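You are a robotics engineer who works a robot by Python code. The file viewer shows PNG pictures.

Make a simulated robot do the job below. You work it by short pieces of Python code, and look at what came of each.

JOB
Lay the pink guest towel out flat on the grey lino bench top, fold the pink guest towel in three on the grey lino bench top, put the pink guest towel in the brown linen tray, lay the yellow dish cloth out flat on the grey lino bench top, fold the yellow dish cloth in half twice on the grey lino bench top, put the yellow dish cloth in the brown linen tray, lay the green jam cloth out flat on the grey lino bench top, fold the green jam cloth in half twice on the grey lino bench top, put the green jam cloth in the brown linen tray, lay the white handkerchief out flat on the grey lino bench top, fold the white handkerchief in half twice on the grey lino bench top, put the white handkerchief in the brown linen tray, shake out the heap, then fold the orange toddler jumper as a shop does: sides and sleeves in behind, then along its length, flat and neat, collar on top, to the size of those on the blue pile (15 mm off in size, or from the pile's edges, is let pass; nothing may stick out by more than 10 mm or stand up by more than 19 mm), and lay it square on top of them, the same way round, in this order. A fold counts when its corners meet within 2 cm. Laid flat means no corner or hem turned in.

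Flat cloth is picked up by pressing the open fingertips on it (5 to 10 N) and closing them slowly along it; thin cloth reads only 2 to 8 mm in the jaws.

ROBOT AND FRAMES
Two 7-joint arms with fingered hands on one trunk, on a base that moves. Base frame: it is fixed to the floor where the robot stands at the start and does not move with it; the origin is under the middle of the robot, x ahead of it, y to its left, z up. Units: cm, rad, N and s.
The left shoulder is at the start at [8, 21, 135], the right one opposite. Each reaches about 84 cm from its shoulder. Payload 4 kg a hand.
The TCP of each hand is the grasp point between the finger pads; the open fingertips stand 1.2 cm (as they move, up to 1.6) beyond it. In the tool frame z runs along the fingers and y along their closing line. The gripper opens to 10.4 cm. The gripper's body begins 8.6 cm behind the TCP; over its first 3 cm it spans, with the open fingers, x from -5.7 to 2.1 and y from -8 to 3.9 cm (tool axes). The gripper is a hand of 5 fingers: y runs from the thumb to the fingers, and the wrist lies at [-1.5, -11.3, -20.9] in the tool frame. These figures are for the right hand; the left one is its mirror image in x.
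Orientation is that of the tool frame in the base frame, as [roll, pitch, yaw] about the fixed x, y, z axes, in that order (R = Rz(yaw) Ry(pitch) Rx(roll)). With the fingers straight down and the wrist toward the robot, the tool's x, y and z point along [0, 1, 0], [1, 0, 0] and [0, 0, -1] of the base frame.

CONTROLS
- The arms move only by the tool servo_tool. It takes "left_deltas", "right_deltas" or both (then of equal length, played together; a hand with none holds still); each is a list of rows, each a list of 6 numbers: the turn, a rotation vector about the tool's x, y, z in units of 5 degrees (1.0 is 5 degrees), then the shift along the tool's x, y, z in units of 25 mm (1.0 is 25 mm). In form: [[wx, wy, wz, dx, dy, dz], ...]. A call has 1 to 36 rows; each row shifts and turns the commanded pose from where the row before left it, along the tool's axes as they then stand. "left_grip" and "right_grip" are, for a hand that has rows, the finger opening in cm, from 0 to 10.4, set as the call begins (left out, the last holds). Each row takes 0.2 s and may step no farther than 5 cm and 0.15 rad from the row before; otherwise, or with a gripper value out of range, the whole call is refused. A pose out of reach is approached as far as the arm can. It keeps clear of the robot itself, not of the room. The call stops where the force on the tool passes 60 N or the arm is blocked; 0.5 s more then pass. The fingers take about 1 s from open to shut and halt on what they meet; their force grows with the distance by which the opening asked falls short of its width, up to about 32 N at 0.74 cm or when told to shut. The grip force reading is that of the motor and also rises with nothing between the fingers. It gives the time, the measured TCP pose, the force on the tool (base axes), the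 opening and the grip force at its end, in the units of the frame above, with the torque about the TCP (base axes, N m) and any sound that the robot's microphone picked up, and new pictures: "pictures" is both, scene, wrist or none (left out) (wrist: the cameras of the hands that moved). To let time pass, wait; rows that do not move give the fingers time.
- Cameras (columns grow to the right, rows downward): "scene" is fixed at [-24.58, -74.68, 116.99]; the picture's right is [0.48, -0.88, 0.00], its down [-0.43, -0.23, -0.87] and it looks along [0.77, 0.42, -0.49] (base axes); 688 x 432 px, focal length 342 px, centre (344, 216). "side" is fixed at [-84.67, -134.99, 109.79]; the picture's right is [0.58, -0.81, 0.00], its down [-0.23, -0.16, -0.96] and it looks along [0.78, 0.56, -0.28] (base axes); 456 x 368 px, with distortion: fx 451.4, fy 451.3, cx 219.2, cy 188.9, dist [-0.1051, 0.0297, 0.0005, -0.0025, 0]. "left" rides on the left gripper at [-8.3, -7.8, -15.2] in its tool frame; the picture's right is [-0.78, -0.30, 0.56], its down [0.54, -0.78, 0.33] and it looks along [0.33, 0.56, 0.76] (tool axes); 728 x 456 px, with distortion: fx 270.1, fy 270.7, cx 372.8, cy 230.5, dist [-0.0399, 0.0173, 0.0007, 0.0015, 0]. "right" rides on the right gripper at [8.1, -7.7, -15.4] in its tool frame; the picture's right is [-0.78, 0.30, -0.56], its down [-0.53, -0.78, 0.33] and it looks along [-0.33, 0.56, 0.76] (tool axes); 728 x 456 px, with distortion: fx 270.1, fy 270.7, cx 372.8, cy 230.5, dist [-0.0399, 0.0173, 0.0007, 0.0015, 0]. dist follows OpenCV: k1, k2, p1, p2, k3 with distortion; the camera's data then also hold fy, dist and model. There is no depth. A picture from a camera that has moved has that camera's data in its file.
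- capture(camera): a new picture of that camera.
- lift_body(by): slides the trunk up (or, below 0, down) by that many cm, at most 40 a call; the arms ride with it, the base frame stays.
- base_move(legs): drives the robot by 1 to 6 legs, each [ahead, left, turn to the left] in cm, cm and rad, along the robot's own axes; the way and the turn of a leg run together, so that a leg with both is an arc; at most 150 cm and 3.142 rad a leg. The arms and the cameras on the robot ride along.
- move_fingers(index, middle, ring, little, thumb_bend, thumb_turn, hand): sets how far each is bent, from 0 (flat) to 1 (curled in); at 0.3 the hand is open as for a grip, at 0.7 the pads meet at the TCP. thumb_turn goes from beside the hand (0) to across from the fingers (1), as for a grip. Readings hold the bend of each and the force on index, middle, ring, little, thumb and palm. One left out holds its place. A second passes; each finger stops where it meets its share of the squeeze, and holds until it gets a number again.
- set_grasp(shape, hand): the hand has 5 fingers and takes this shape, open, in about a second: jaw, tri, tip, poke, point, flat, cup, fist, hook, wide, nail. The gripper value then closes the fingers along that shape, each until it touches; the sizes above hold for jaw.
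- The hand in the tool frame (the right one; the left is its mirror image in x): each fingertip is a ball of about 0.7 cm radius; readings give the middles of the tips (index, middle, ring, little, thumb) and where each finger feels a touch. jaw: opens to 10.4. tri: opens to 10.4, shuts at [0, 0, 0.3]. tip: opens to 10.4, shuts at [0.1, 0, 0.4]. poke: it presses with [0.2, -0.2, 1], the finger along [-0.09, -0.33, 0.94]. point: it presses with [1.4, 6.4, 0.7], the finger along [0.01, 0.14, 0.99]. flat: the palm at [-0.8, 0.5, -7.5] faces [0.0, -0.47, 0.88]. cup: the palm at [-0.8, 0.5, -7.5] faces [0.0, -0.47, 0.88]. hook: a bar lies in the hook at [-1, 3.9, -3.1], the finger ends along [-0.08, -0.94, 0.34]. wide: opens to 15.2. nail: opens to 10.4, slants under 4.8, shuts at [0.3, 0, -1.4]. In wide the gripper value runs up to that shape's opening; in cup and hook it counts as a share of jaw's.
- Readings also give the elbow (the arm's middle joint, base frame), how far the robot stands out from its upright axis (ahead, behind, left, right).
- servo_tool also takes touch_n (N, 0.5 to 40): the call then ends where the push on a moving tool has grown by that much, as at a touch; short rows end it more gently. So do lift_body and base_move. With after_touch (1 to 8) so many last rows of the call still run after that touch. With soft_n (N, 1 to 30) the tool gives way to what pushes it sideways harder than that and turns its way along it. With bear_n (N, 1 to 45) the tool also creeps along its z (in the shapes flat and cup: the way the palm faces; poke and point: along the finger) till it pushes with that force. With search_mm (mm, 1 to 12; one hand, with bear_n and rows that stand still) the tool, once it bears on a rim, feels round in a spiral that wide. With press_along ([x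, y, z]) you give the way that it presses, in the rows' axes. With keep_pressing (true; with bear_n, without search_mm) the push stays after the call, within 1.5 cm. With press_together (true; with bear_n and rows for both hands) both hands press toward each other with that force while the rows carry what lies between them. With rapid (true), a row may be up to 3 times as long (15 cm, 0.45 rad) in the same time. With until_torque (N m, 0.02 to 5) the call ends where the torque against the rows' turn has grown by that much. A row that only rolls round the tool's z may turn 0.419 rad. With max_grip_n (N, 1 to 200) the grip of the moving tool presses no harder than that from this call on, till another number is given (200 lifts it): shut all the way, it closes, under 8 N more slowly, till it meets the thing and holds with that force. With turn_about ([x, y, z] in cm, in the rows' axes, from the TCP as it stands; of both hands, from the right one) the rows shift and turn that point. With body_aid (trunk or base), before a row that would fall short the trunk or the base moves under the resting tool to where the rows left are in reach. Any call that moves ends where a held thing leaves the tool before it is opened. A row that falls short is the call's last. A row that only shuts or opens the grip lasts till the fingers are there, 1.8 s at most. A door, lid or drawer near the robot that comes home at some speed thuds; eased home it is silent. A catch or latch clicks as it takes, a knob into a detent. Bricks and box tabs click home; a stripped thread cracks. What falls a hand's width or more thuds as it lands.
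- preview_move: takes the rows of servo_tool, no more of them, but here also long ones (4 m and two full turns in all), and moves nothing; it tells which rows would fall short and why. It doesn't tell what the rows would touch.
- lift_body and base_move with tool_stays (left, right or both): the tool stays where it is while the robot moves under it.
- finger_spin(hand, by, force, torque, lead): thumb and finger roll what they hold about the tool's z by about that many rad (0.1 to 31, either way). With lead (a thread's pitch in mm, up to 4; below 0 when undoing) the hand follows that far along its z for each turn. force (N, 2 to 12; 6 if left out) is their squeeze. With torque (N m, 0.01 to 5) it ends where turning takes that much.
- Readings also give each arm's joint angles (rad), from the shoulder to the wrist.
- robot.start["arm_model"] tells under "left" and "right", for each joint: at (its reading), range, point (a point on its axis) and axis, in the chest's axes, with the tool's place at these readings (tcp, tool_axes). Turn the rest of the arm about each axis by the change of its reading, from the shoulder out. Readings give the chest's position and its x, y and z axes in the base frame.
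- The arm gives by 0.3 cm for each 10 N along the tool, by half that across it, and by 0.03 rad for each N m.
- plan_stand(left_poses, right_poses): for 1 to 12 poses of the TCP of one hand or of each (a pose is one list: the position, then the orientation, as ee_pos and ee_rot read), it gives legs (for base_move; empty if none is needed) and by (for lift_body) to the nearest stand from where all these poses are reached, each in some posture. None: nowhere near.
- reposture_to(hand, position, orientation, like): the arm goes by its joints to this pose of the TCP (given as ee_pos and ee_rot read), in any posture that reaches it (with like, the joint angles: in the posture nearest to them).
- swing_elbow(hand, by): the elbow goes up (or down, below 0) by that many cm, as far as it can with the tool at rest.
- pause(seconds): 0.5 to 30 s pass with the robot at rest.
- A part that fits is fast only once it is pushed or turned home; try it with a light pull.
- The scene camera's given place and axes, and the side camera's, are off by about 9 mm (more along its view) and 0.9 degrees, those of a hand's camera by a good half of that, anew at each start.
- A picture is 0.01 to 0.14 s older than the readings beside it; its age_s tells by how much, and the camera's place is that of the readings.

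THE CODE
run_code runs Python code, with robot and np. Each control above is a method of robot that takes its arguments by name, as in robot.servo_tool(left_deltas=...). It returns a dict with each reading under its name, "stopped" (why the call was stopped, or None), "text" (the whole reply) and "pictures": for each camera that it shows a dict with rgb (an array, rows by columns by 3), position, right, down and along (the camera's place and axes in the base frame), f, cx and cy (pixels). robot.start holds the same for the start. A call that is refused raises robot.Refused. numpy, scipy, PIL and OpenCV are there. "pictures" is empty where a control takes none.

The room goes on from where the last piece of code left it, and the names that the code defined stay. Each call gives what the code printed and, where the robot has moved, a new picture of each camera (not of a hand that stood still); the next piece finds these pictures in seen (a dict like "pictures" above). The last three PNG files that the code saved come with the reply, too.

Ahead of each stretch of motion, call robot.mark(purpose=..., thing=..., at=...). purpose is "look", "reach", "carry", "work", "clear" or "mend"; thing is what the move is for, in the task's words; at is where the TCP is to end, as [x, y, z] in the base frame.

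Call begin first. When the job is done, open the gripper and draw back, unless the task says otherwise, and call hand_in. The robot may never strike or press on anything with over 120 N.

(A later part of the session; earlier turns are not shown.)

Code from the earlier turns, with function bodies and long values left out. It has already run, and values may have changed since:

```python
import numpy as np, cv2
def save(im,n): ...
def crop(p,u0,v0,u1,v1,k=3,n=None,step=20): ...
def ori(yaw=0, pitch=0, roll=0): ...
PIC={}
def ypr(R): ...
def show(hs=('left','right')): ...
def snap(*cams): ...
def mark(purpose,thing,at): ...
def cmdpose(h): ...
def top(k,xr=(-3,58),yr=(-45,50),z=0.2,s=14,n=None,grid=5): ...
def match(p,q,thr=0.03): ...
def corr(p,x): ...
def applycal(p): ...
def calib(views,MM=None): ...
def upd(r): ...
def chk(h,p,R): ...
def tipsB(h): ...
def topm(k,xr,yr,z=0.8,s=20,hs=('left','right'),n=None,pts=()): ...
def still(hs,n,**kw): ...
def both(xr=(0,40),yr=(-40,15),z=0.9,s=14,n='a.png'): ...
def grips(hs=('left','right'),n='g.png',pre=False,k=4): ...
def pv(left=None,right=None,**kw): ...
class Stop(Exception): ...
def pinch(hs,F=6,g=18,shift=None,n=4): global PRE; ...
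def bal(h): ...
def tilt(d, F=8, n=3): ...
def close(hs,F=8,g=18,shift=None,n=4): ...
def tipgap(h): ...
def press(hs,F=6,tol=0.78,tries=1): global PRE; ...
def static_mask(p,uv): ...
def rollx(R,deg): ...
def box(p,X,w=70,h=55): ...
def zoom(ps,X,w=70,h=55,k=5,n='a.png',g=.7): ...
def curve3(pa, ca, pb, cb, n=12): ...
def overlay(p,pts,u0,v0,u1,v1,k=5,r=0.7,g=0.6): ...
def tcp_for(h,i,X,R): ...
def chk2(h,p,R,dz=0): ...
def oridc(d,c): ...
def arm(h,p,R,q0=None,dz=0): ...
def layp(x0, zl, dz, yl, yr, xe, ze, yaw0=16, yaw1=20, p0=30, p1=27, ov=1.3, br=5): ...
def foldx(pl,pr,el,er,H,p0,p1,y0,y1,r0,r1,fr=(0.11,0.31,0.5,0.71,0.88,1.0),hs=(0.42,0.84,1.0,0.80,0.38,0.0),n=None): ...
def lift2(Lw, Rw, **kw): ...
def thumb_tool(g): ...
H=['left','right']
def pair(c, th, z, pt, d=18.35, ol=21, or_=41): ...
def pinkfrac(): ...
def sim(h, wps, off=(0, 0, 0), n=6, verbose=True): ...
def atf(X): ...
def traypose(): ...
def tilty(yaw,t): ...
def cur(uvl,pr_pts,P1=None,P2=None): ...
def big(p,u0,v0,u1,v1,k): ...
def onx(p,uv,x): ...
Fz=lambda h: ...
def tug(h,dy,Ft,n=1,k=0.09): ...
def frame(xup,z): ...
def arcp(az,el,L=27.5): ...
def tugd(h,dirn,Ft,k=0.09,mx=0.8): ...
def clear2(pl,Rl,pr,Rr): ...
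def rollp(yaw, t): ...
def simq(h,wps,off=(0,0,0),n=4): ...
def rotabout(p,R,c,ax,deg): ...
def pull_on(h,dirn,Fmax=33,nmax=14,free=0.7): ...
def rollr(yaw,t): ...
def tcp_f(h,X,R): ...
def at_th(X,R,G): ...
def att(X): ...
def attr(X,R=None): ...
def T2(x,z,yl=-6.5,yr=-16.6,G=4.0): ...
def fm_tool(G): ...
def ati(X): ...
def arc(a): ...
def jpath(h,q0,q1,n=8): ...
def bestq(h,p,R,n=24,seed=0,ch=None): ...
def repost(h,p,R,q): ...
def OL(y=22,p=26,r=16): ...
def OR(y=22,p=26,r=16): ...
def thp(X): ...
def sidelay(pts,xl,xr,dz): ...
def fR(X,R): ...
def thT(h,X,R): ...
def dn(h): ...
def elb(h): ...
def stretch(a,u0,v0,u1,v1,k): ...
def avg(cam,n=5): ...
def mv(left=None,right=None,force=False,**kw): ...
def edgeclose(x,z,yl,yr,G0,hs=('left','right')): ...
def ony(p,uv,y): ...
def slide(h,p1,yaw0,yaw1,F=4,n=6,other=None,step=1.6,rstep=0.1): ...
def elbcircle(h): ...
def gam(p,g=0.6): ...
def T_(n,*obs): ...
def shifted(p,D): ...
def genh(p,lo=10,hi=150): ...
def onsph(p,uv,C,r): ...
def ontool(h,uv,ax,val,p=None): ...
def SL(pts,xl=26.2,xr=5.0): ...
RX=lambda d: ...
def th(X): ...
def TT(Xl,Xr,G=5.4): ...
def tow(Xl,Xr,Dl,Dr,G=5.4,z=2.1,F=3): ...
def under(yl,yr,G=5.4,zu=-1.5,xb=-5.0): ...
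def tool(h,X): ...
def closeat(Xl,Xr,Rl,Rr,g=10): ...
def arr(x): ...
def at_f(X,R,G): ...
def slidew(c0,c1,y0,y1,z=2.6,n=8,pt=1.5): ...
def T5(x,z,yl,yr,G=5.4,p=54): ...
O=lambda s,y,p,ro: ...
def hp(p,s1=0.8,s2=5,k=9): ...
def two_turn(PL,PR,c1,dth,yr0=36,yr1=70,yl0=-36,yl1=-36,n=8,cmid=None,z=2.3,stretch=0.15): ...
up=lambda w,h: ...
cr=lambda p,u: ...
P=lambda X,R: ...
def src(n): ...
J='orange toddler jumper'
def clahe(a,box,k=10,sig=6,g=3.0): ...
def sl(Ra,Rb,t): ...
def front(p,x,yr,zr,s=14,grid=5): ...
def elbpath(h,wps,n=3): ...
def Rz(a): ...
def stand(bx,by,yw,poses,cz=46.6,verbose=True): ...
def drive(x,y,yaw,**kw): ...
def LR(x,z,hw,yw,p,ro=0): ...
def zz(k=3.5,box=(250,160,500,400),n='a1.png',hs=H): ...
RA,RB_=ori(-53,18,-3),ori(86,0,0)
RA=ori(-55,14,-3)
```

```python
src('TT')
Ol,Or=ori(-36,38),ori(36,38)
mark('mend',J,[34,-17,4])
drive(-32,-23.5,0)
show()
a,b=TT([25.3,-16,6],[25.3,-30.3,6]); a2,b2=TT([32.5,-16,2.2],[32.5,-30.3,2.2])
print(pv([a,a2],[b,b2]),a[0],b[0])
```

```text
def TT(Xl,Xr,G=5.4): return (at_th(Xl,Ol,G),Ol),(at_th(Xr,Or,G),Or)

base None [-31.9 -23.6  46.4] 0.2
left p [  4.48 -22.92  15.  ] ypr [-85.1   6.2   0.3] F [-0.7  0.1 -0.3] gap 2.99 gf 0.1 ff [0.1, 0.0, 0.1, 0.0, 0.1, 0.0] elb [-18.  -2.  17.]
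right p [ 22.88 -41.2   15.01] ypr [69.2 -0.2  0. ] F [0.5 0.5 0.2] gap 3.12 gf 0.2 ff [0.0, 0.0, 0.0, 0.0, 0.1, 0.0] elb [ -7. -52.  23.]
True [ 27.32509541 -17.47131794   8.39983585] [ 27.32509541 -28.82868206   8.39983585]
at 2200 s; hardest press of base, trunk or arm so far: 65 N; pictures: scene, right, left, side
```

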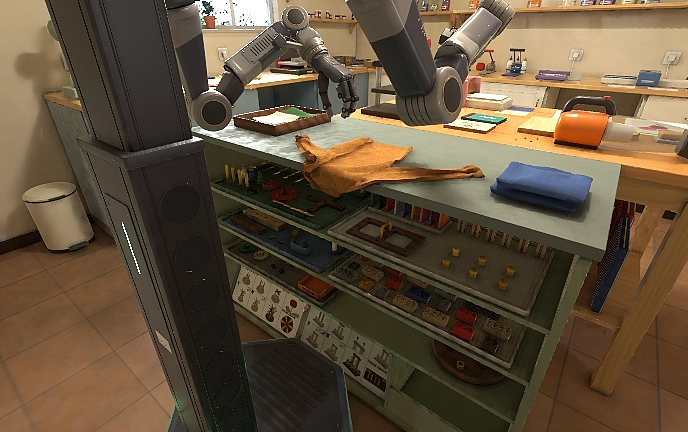

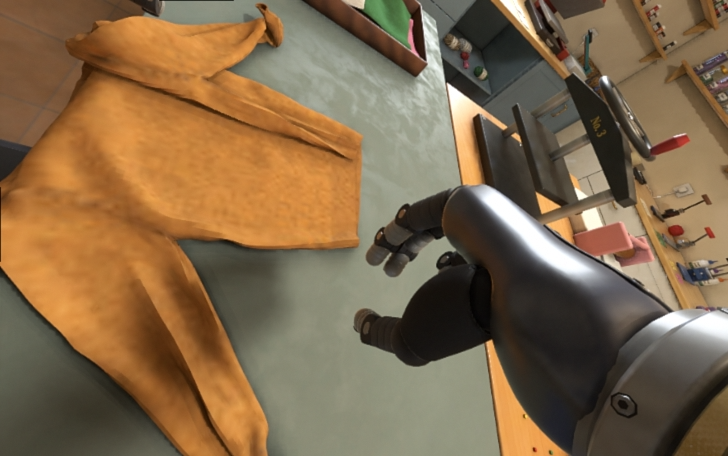

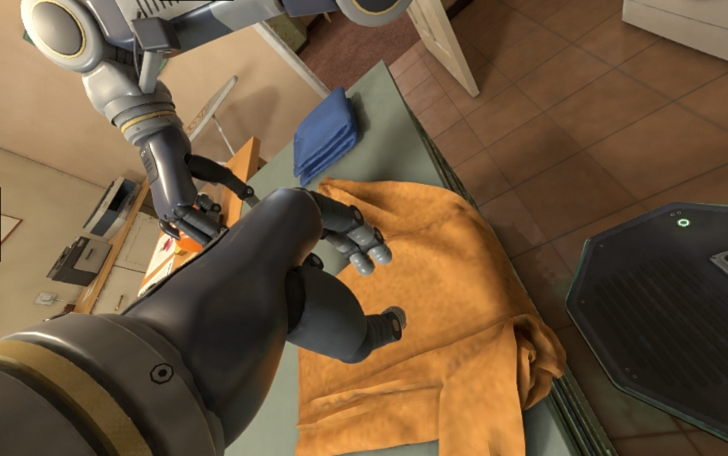

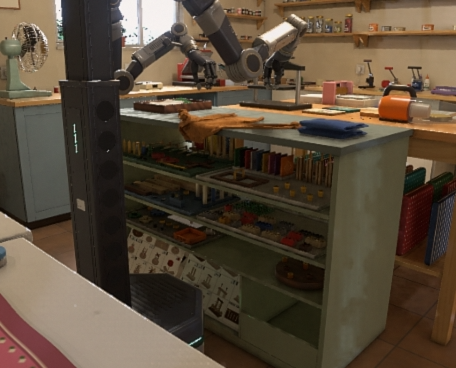

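```python
a,b=TT([25.3,-18,5.5],[25.3,-30.2,5.5]); a1,b1=TT([25.3,-18,2.6],[25.3,-30.2,2.4])
mv(left=[([16,-16,13],ori(-55,22)),a,a1],right=[([25,-35,13],ori(50,20)),b,b1],lg=5.4,rg=5.4,step=3)
still(H,3,bear_n=3,press_along=dn('left')); show()
pl,pr=cmdpose('left')[0],cmdpose('right')[0]
mv(left=[(pl+[7.5,0,0],Ol)],right=[(pr+[7.5,0,0],Or)],step=1.0,bear_n=3,press_along=dn('left'))
show(); avg('scene',4); snap('left','right')
crop(gam(PIC['scene'],.85),270,105,500,205,k=8,n='c1.png')
save(np.hstack([top(c,(0,44),(-48,4),z=1.5,s=18) for c in('left','right')]),'a1.png')
```

```text
left p [ 27.36 -19.65   4.64] ypr [-35.8  37.9  -0.1] F [-0.2 -0.3  0.4] gap 5.2 gf 0.1 ff [0.0, 0.0, 0.0, 0.1, 0.0, 0.0] elb [-19.  -2.  17.]
right p [ 27.21 -28.8    4.41] ypr [35.9 38.1  0.2] F [-1.1 -0.3  1.6] gap 5.19 gf 0.0 ff [0.0, 0.1, 0.0, 0.0, 0.0, 0.0] elb [-20. -45.  17.]
left p [ 34.86 -19.54   4.54] ypr [-35.8  37.8   0. ] F [-1.1 -0.7  3.9] gap 5.43 gf 0.0 ff [0.0, 0.0, 0.1, 0.1, 0.1, 0.0] elb [-11.  -3.  19.]
right p [ 34.76 -28.72   4.49] ypr [36.1 37.8 -0.2] F [-0.6 -0.3  3.6] gap 5.56 gf 0.1 ff [0.0, 0.0, 0.1, 0.0, 0.1, 0.0] elb [-12. -46.  19.]
at 2206 s; hardest press of base, trunk or arm so far: 65 N; pictures: scene, right, left, side, c1.png, a1.png
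```

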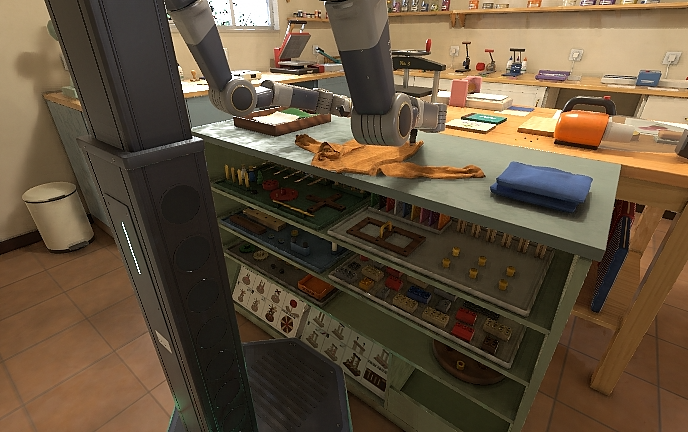

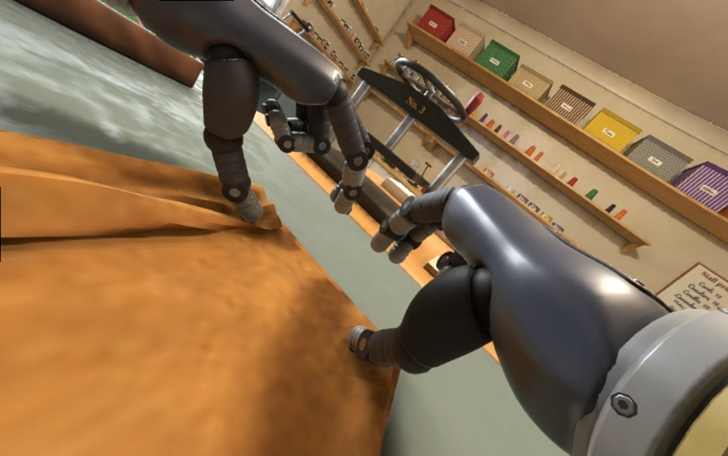

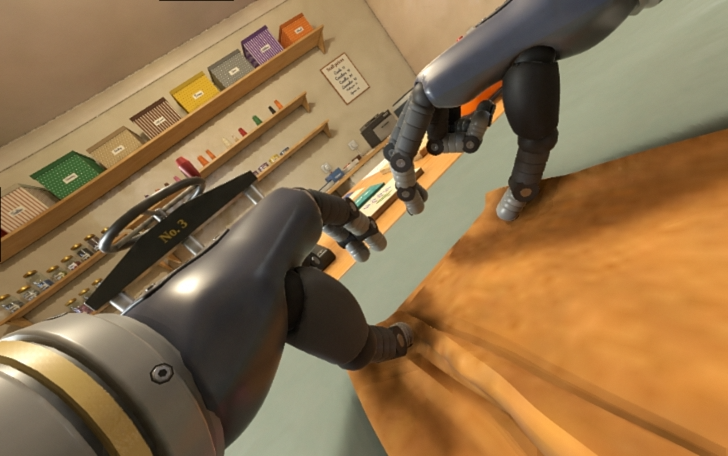

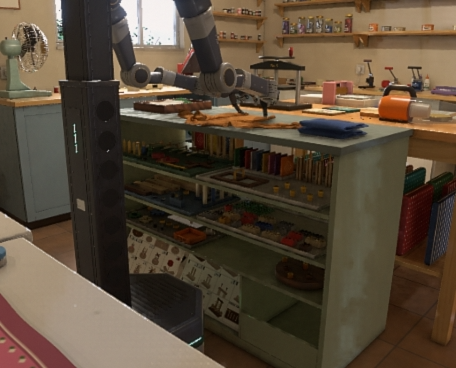

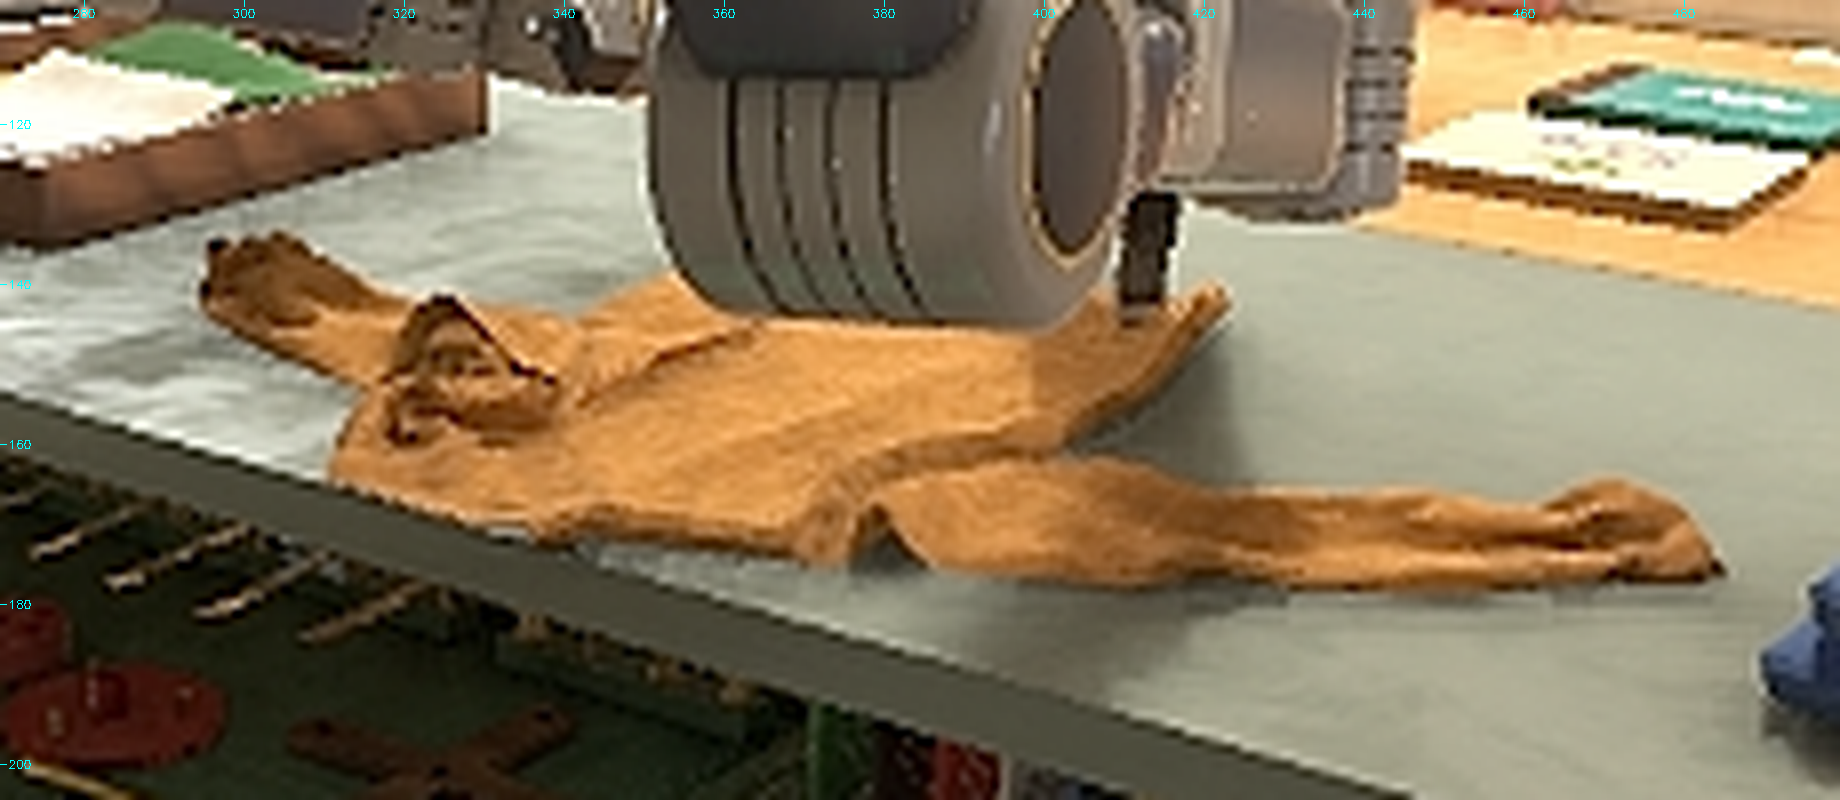

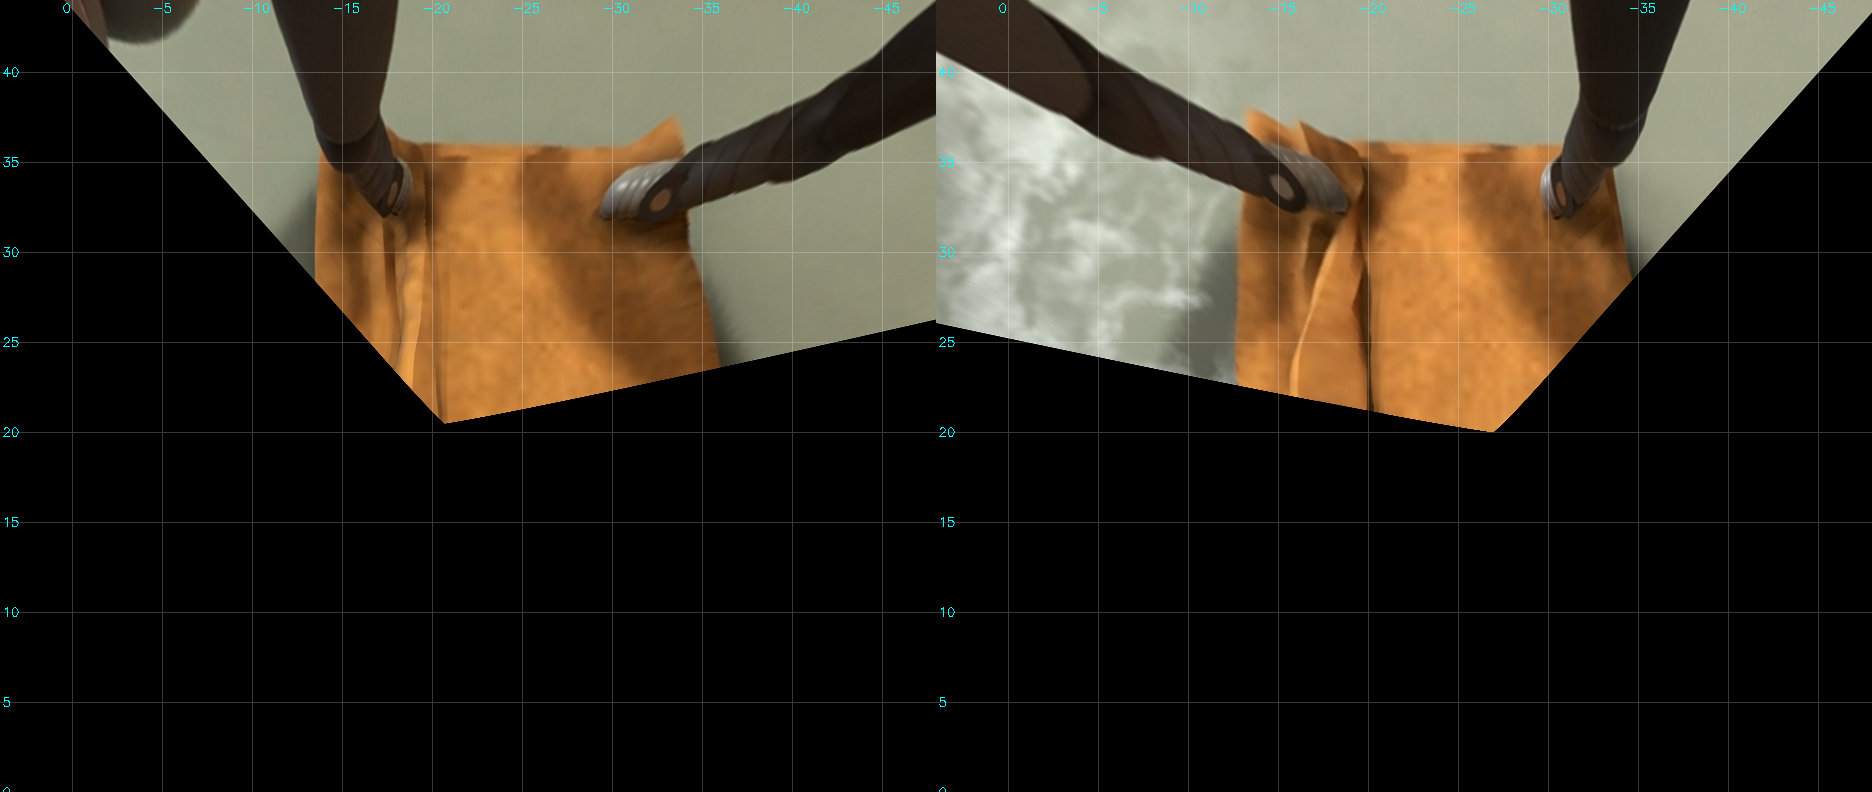

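```python
pl=cmdpose('left')[0]
mv(left=[(pl+[0,0.2,0.2],Ol),(pl+[0,2.8,0.2],Ol)],step=0.6)
show(); snap('left','right')
save(np.hstack([top(c,(18,44),(-40,-4),z=1.5,s=26) for c in('left','right')]),'a1.png')
```

```text
left p [ 34.92 -16.86   4.66] ypr [-36.1  38.3  -0.4] F [-0.1 -0.8  1. ] gap 5.43 gf 0.1 ff [0.1, 0.0, 0.1, 0.0, 0.1, 0.0] elb [-12.  -2.  19.]
right p [ 34.72 -28.99   4.47] ypr [36.1 37.8 -0.1] F [-0.2 -0.7  3.1] gap 5.36 gf 0.0 ff [0.0, 0.0, 0.0, 0.1, 0.0, 0.1] elb [-12. -46.  19.]
at 2208 s; hardest press of base, trunk or arm so far: 65 N; pictures: scene, left, side, a1.png
```

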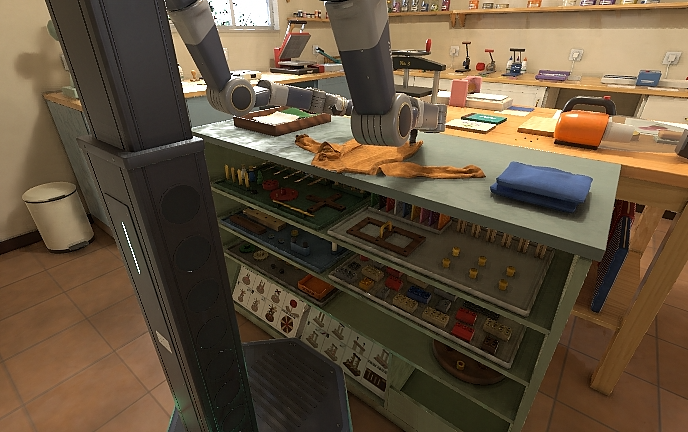

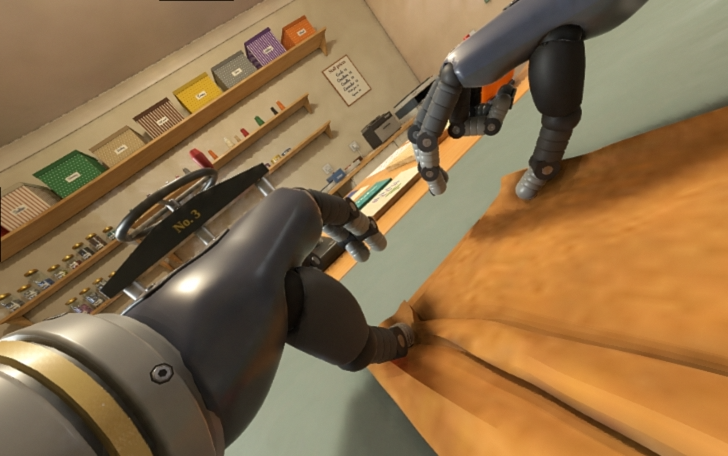

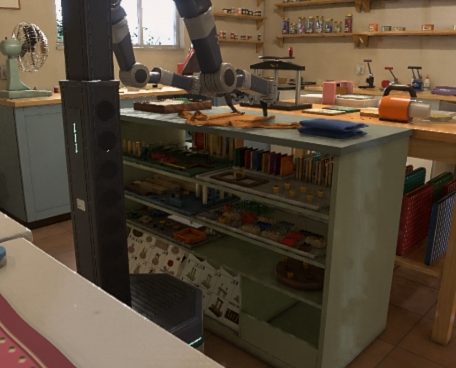

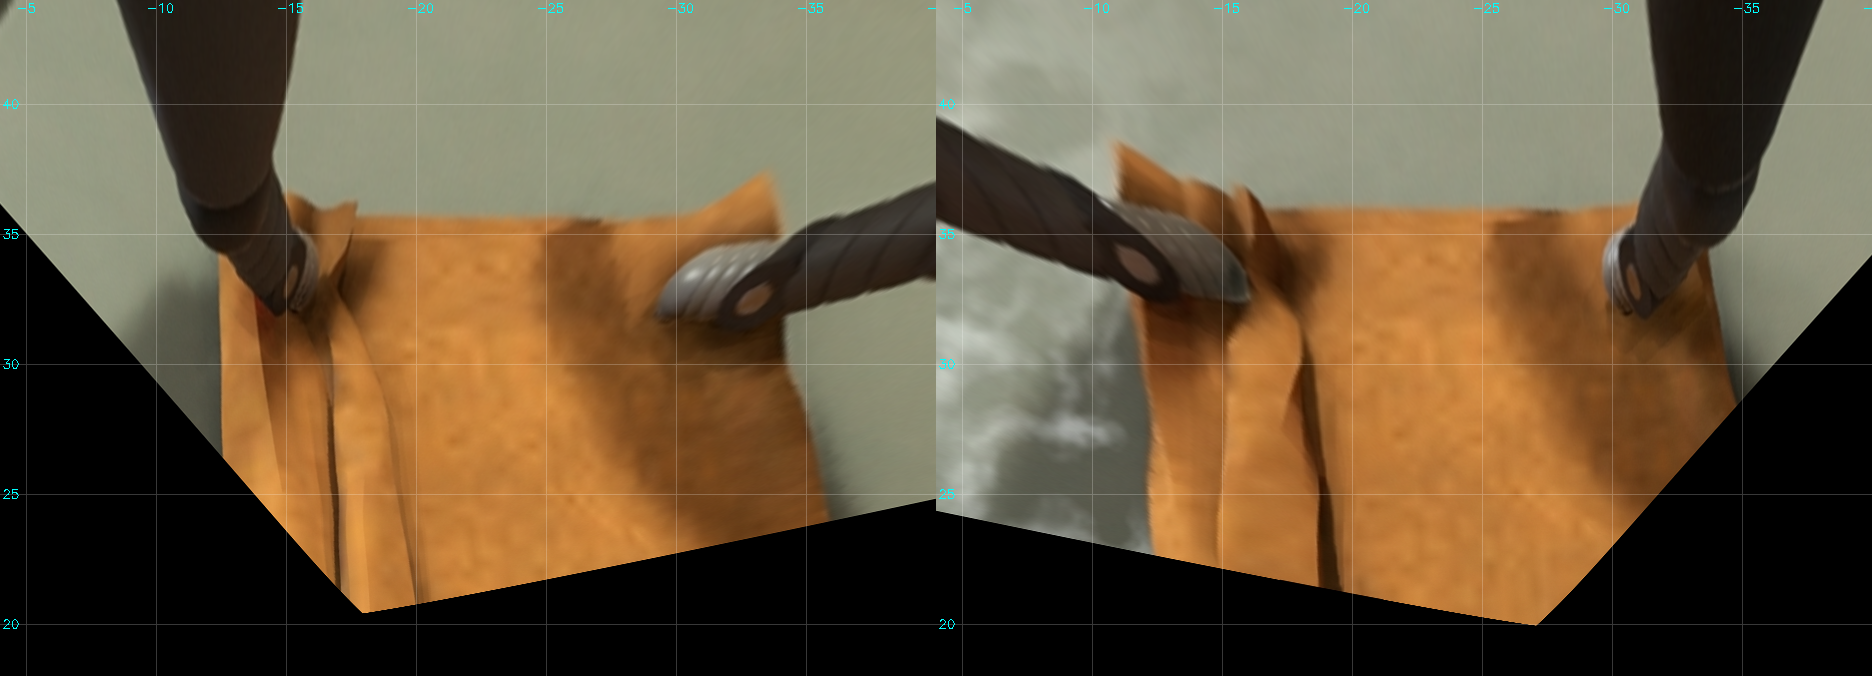

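```python
pl,pr=cmdpose('left')[0],cmdpose('right')[0]
mark('reach',J,[13,-2,10])
mv(left=[(pl+[0,0,3],Ol),([27,-12,14],ori(-55,20)),([15,-5,14],ori(-85,4,0))],right=[(pr+[0,0,3],Or),([29,-32,13],ori(50,20)),([22,-33,17],ori(72,2,0))],lg=4.4,step=3.5)
avg('left',3);avg('right',4);avg('scene',4);show()
save(np.hstack([top(c,(-4,40),(-42,12),z=1.5,s=18) for c in('left','right')]),'a1.png')
crop(gam(PIC['scene'],.85),270,105,500,205,k=8,n='c1.png')
```

```text
left p [14.93 -4.95 14.04] ypr [-84.6   3.7   0.1] F [ 0.2 -0.1 -0.6] gap 4.33 gf 0.0 ff [0.1, 0.1, 0.0, 0.0, 0.0, 0.0] elb [-12.   5.  20.]
right p [ 21.93 -32.88  17.03] ypr [72.   2.2 -0.1] F [ 0.7 -0.4 -1.2] gap 5.42 gf 0.0 ff [0.1, 0.0, 0.0, 0.0, 0.0, 0.0] elb [ -6. -51.  23.]
at 2211 s; hardest press of base, trunk or arm so far: 65 N; pictures: scene, right, left, side, a1.png, c1.png
```

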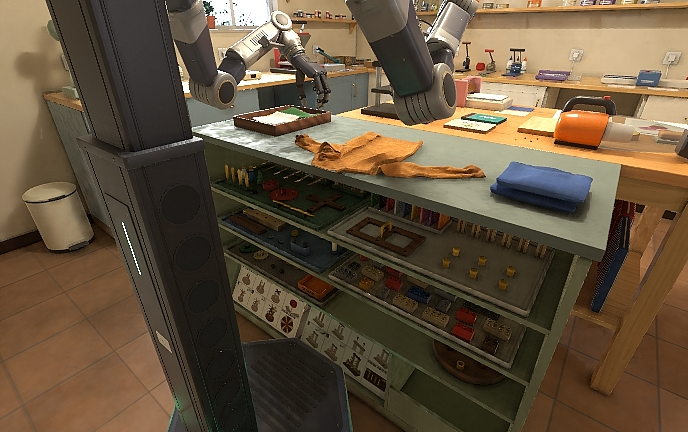

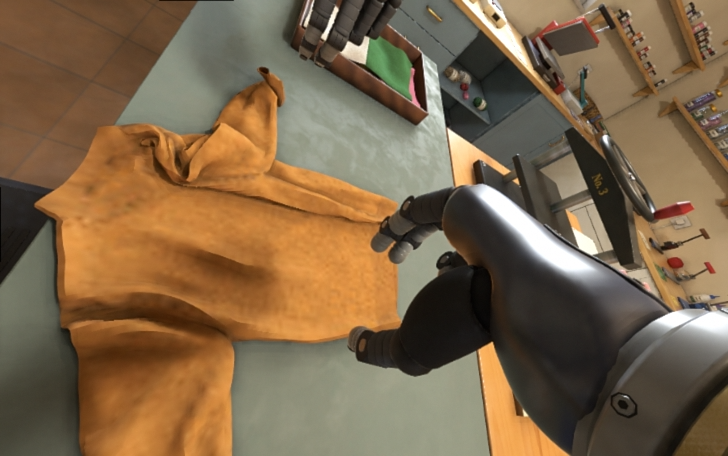

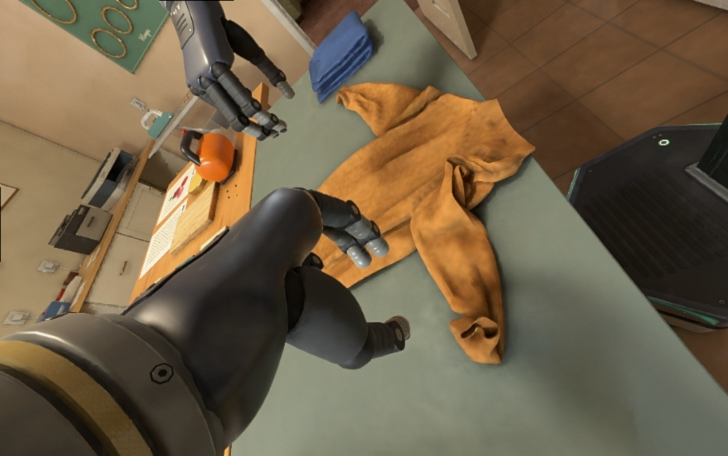

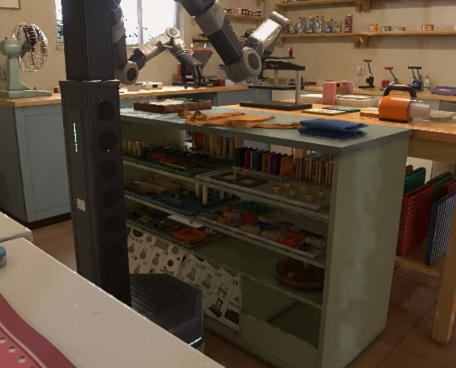

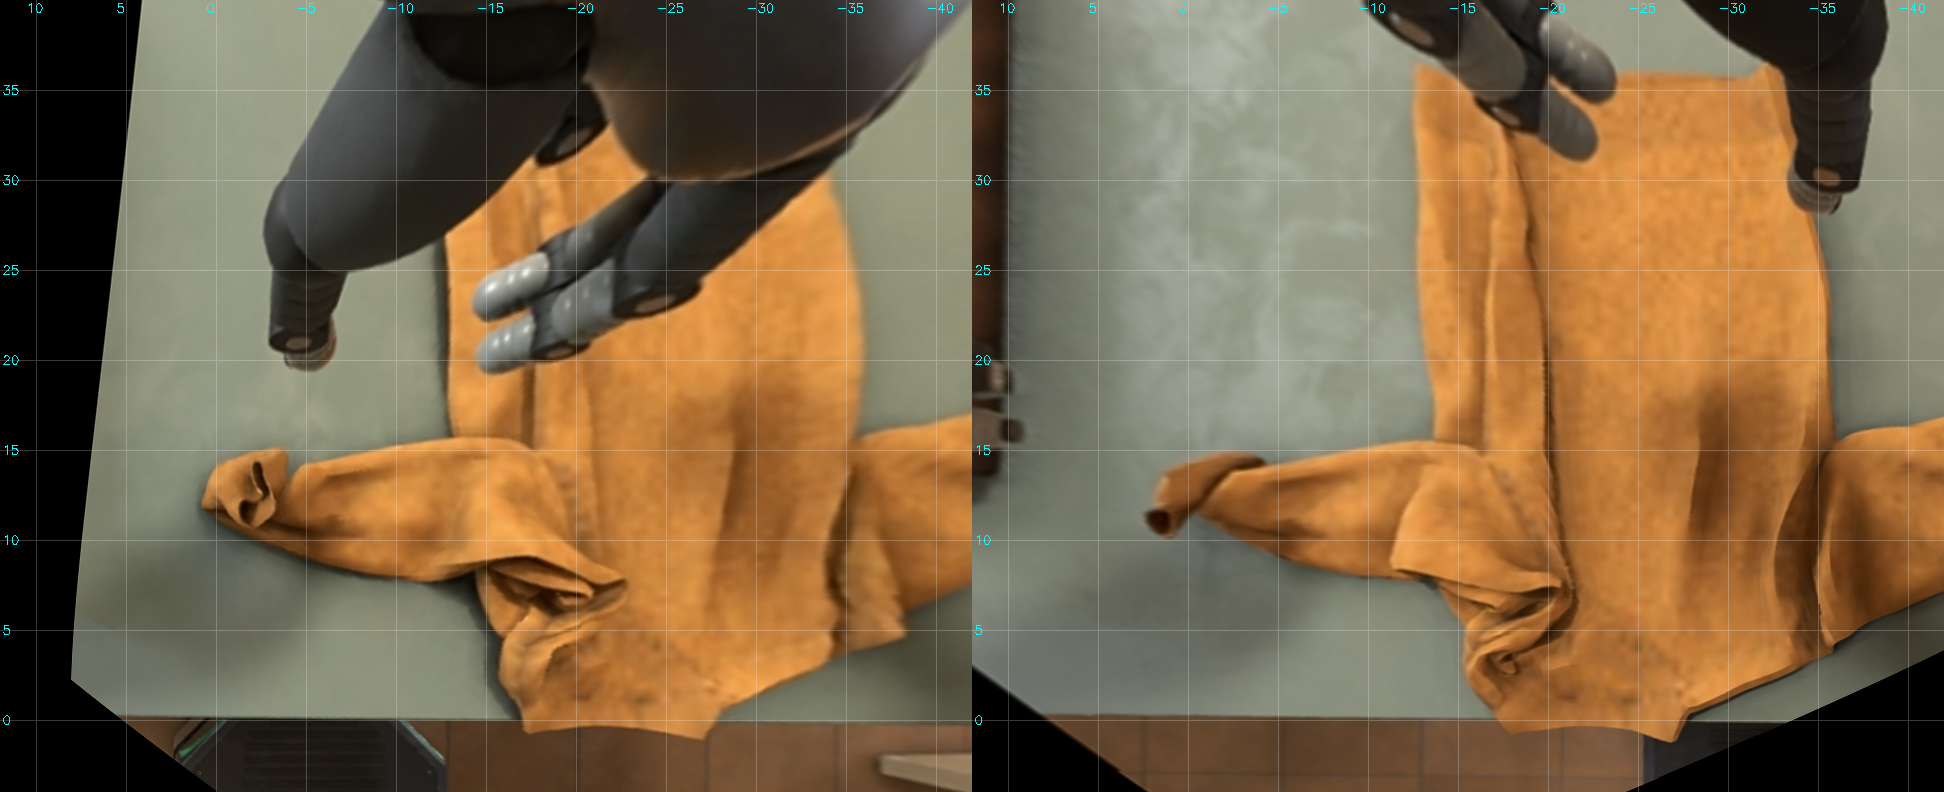

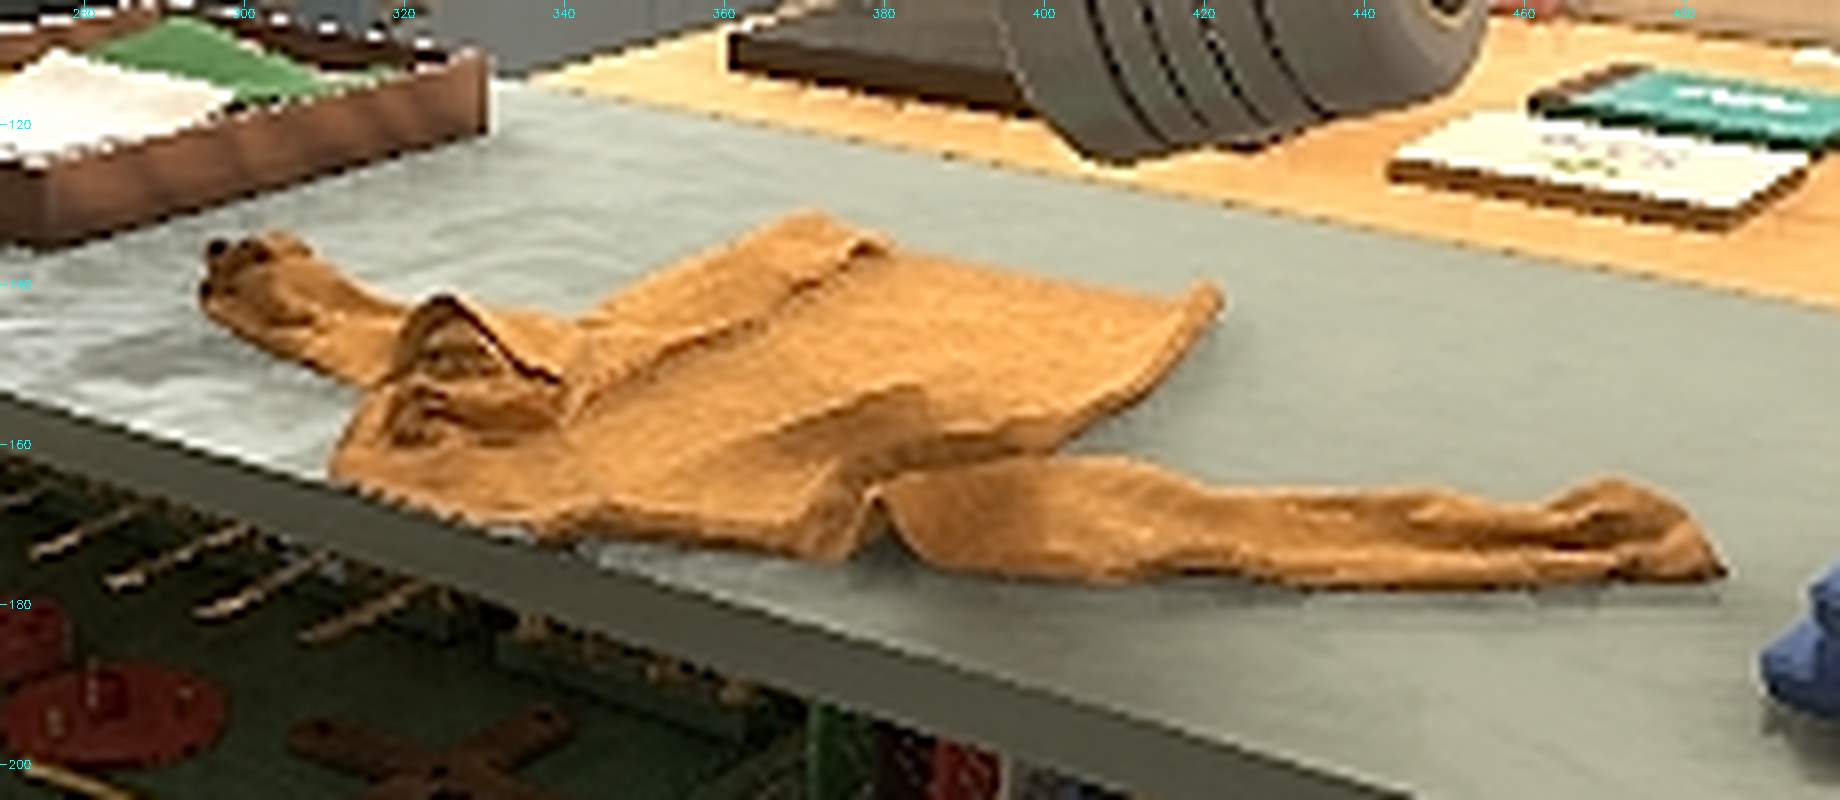

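```python
avg('left',6);pl,pr=PIC['left'],PIC['right']; J_L7,J_R7=pl,pr
crop(gam(pl,.85),400,130,545,375,k=6,n='a1.png'); crop(gam(pr,.85),90,55,300,215,k=8,n='b1.png')
```

```text
at 2211 s; hardest press of base, trunk or arm so far: 65 N; pictures: a1.png, b1.png
```

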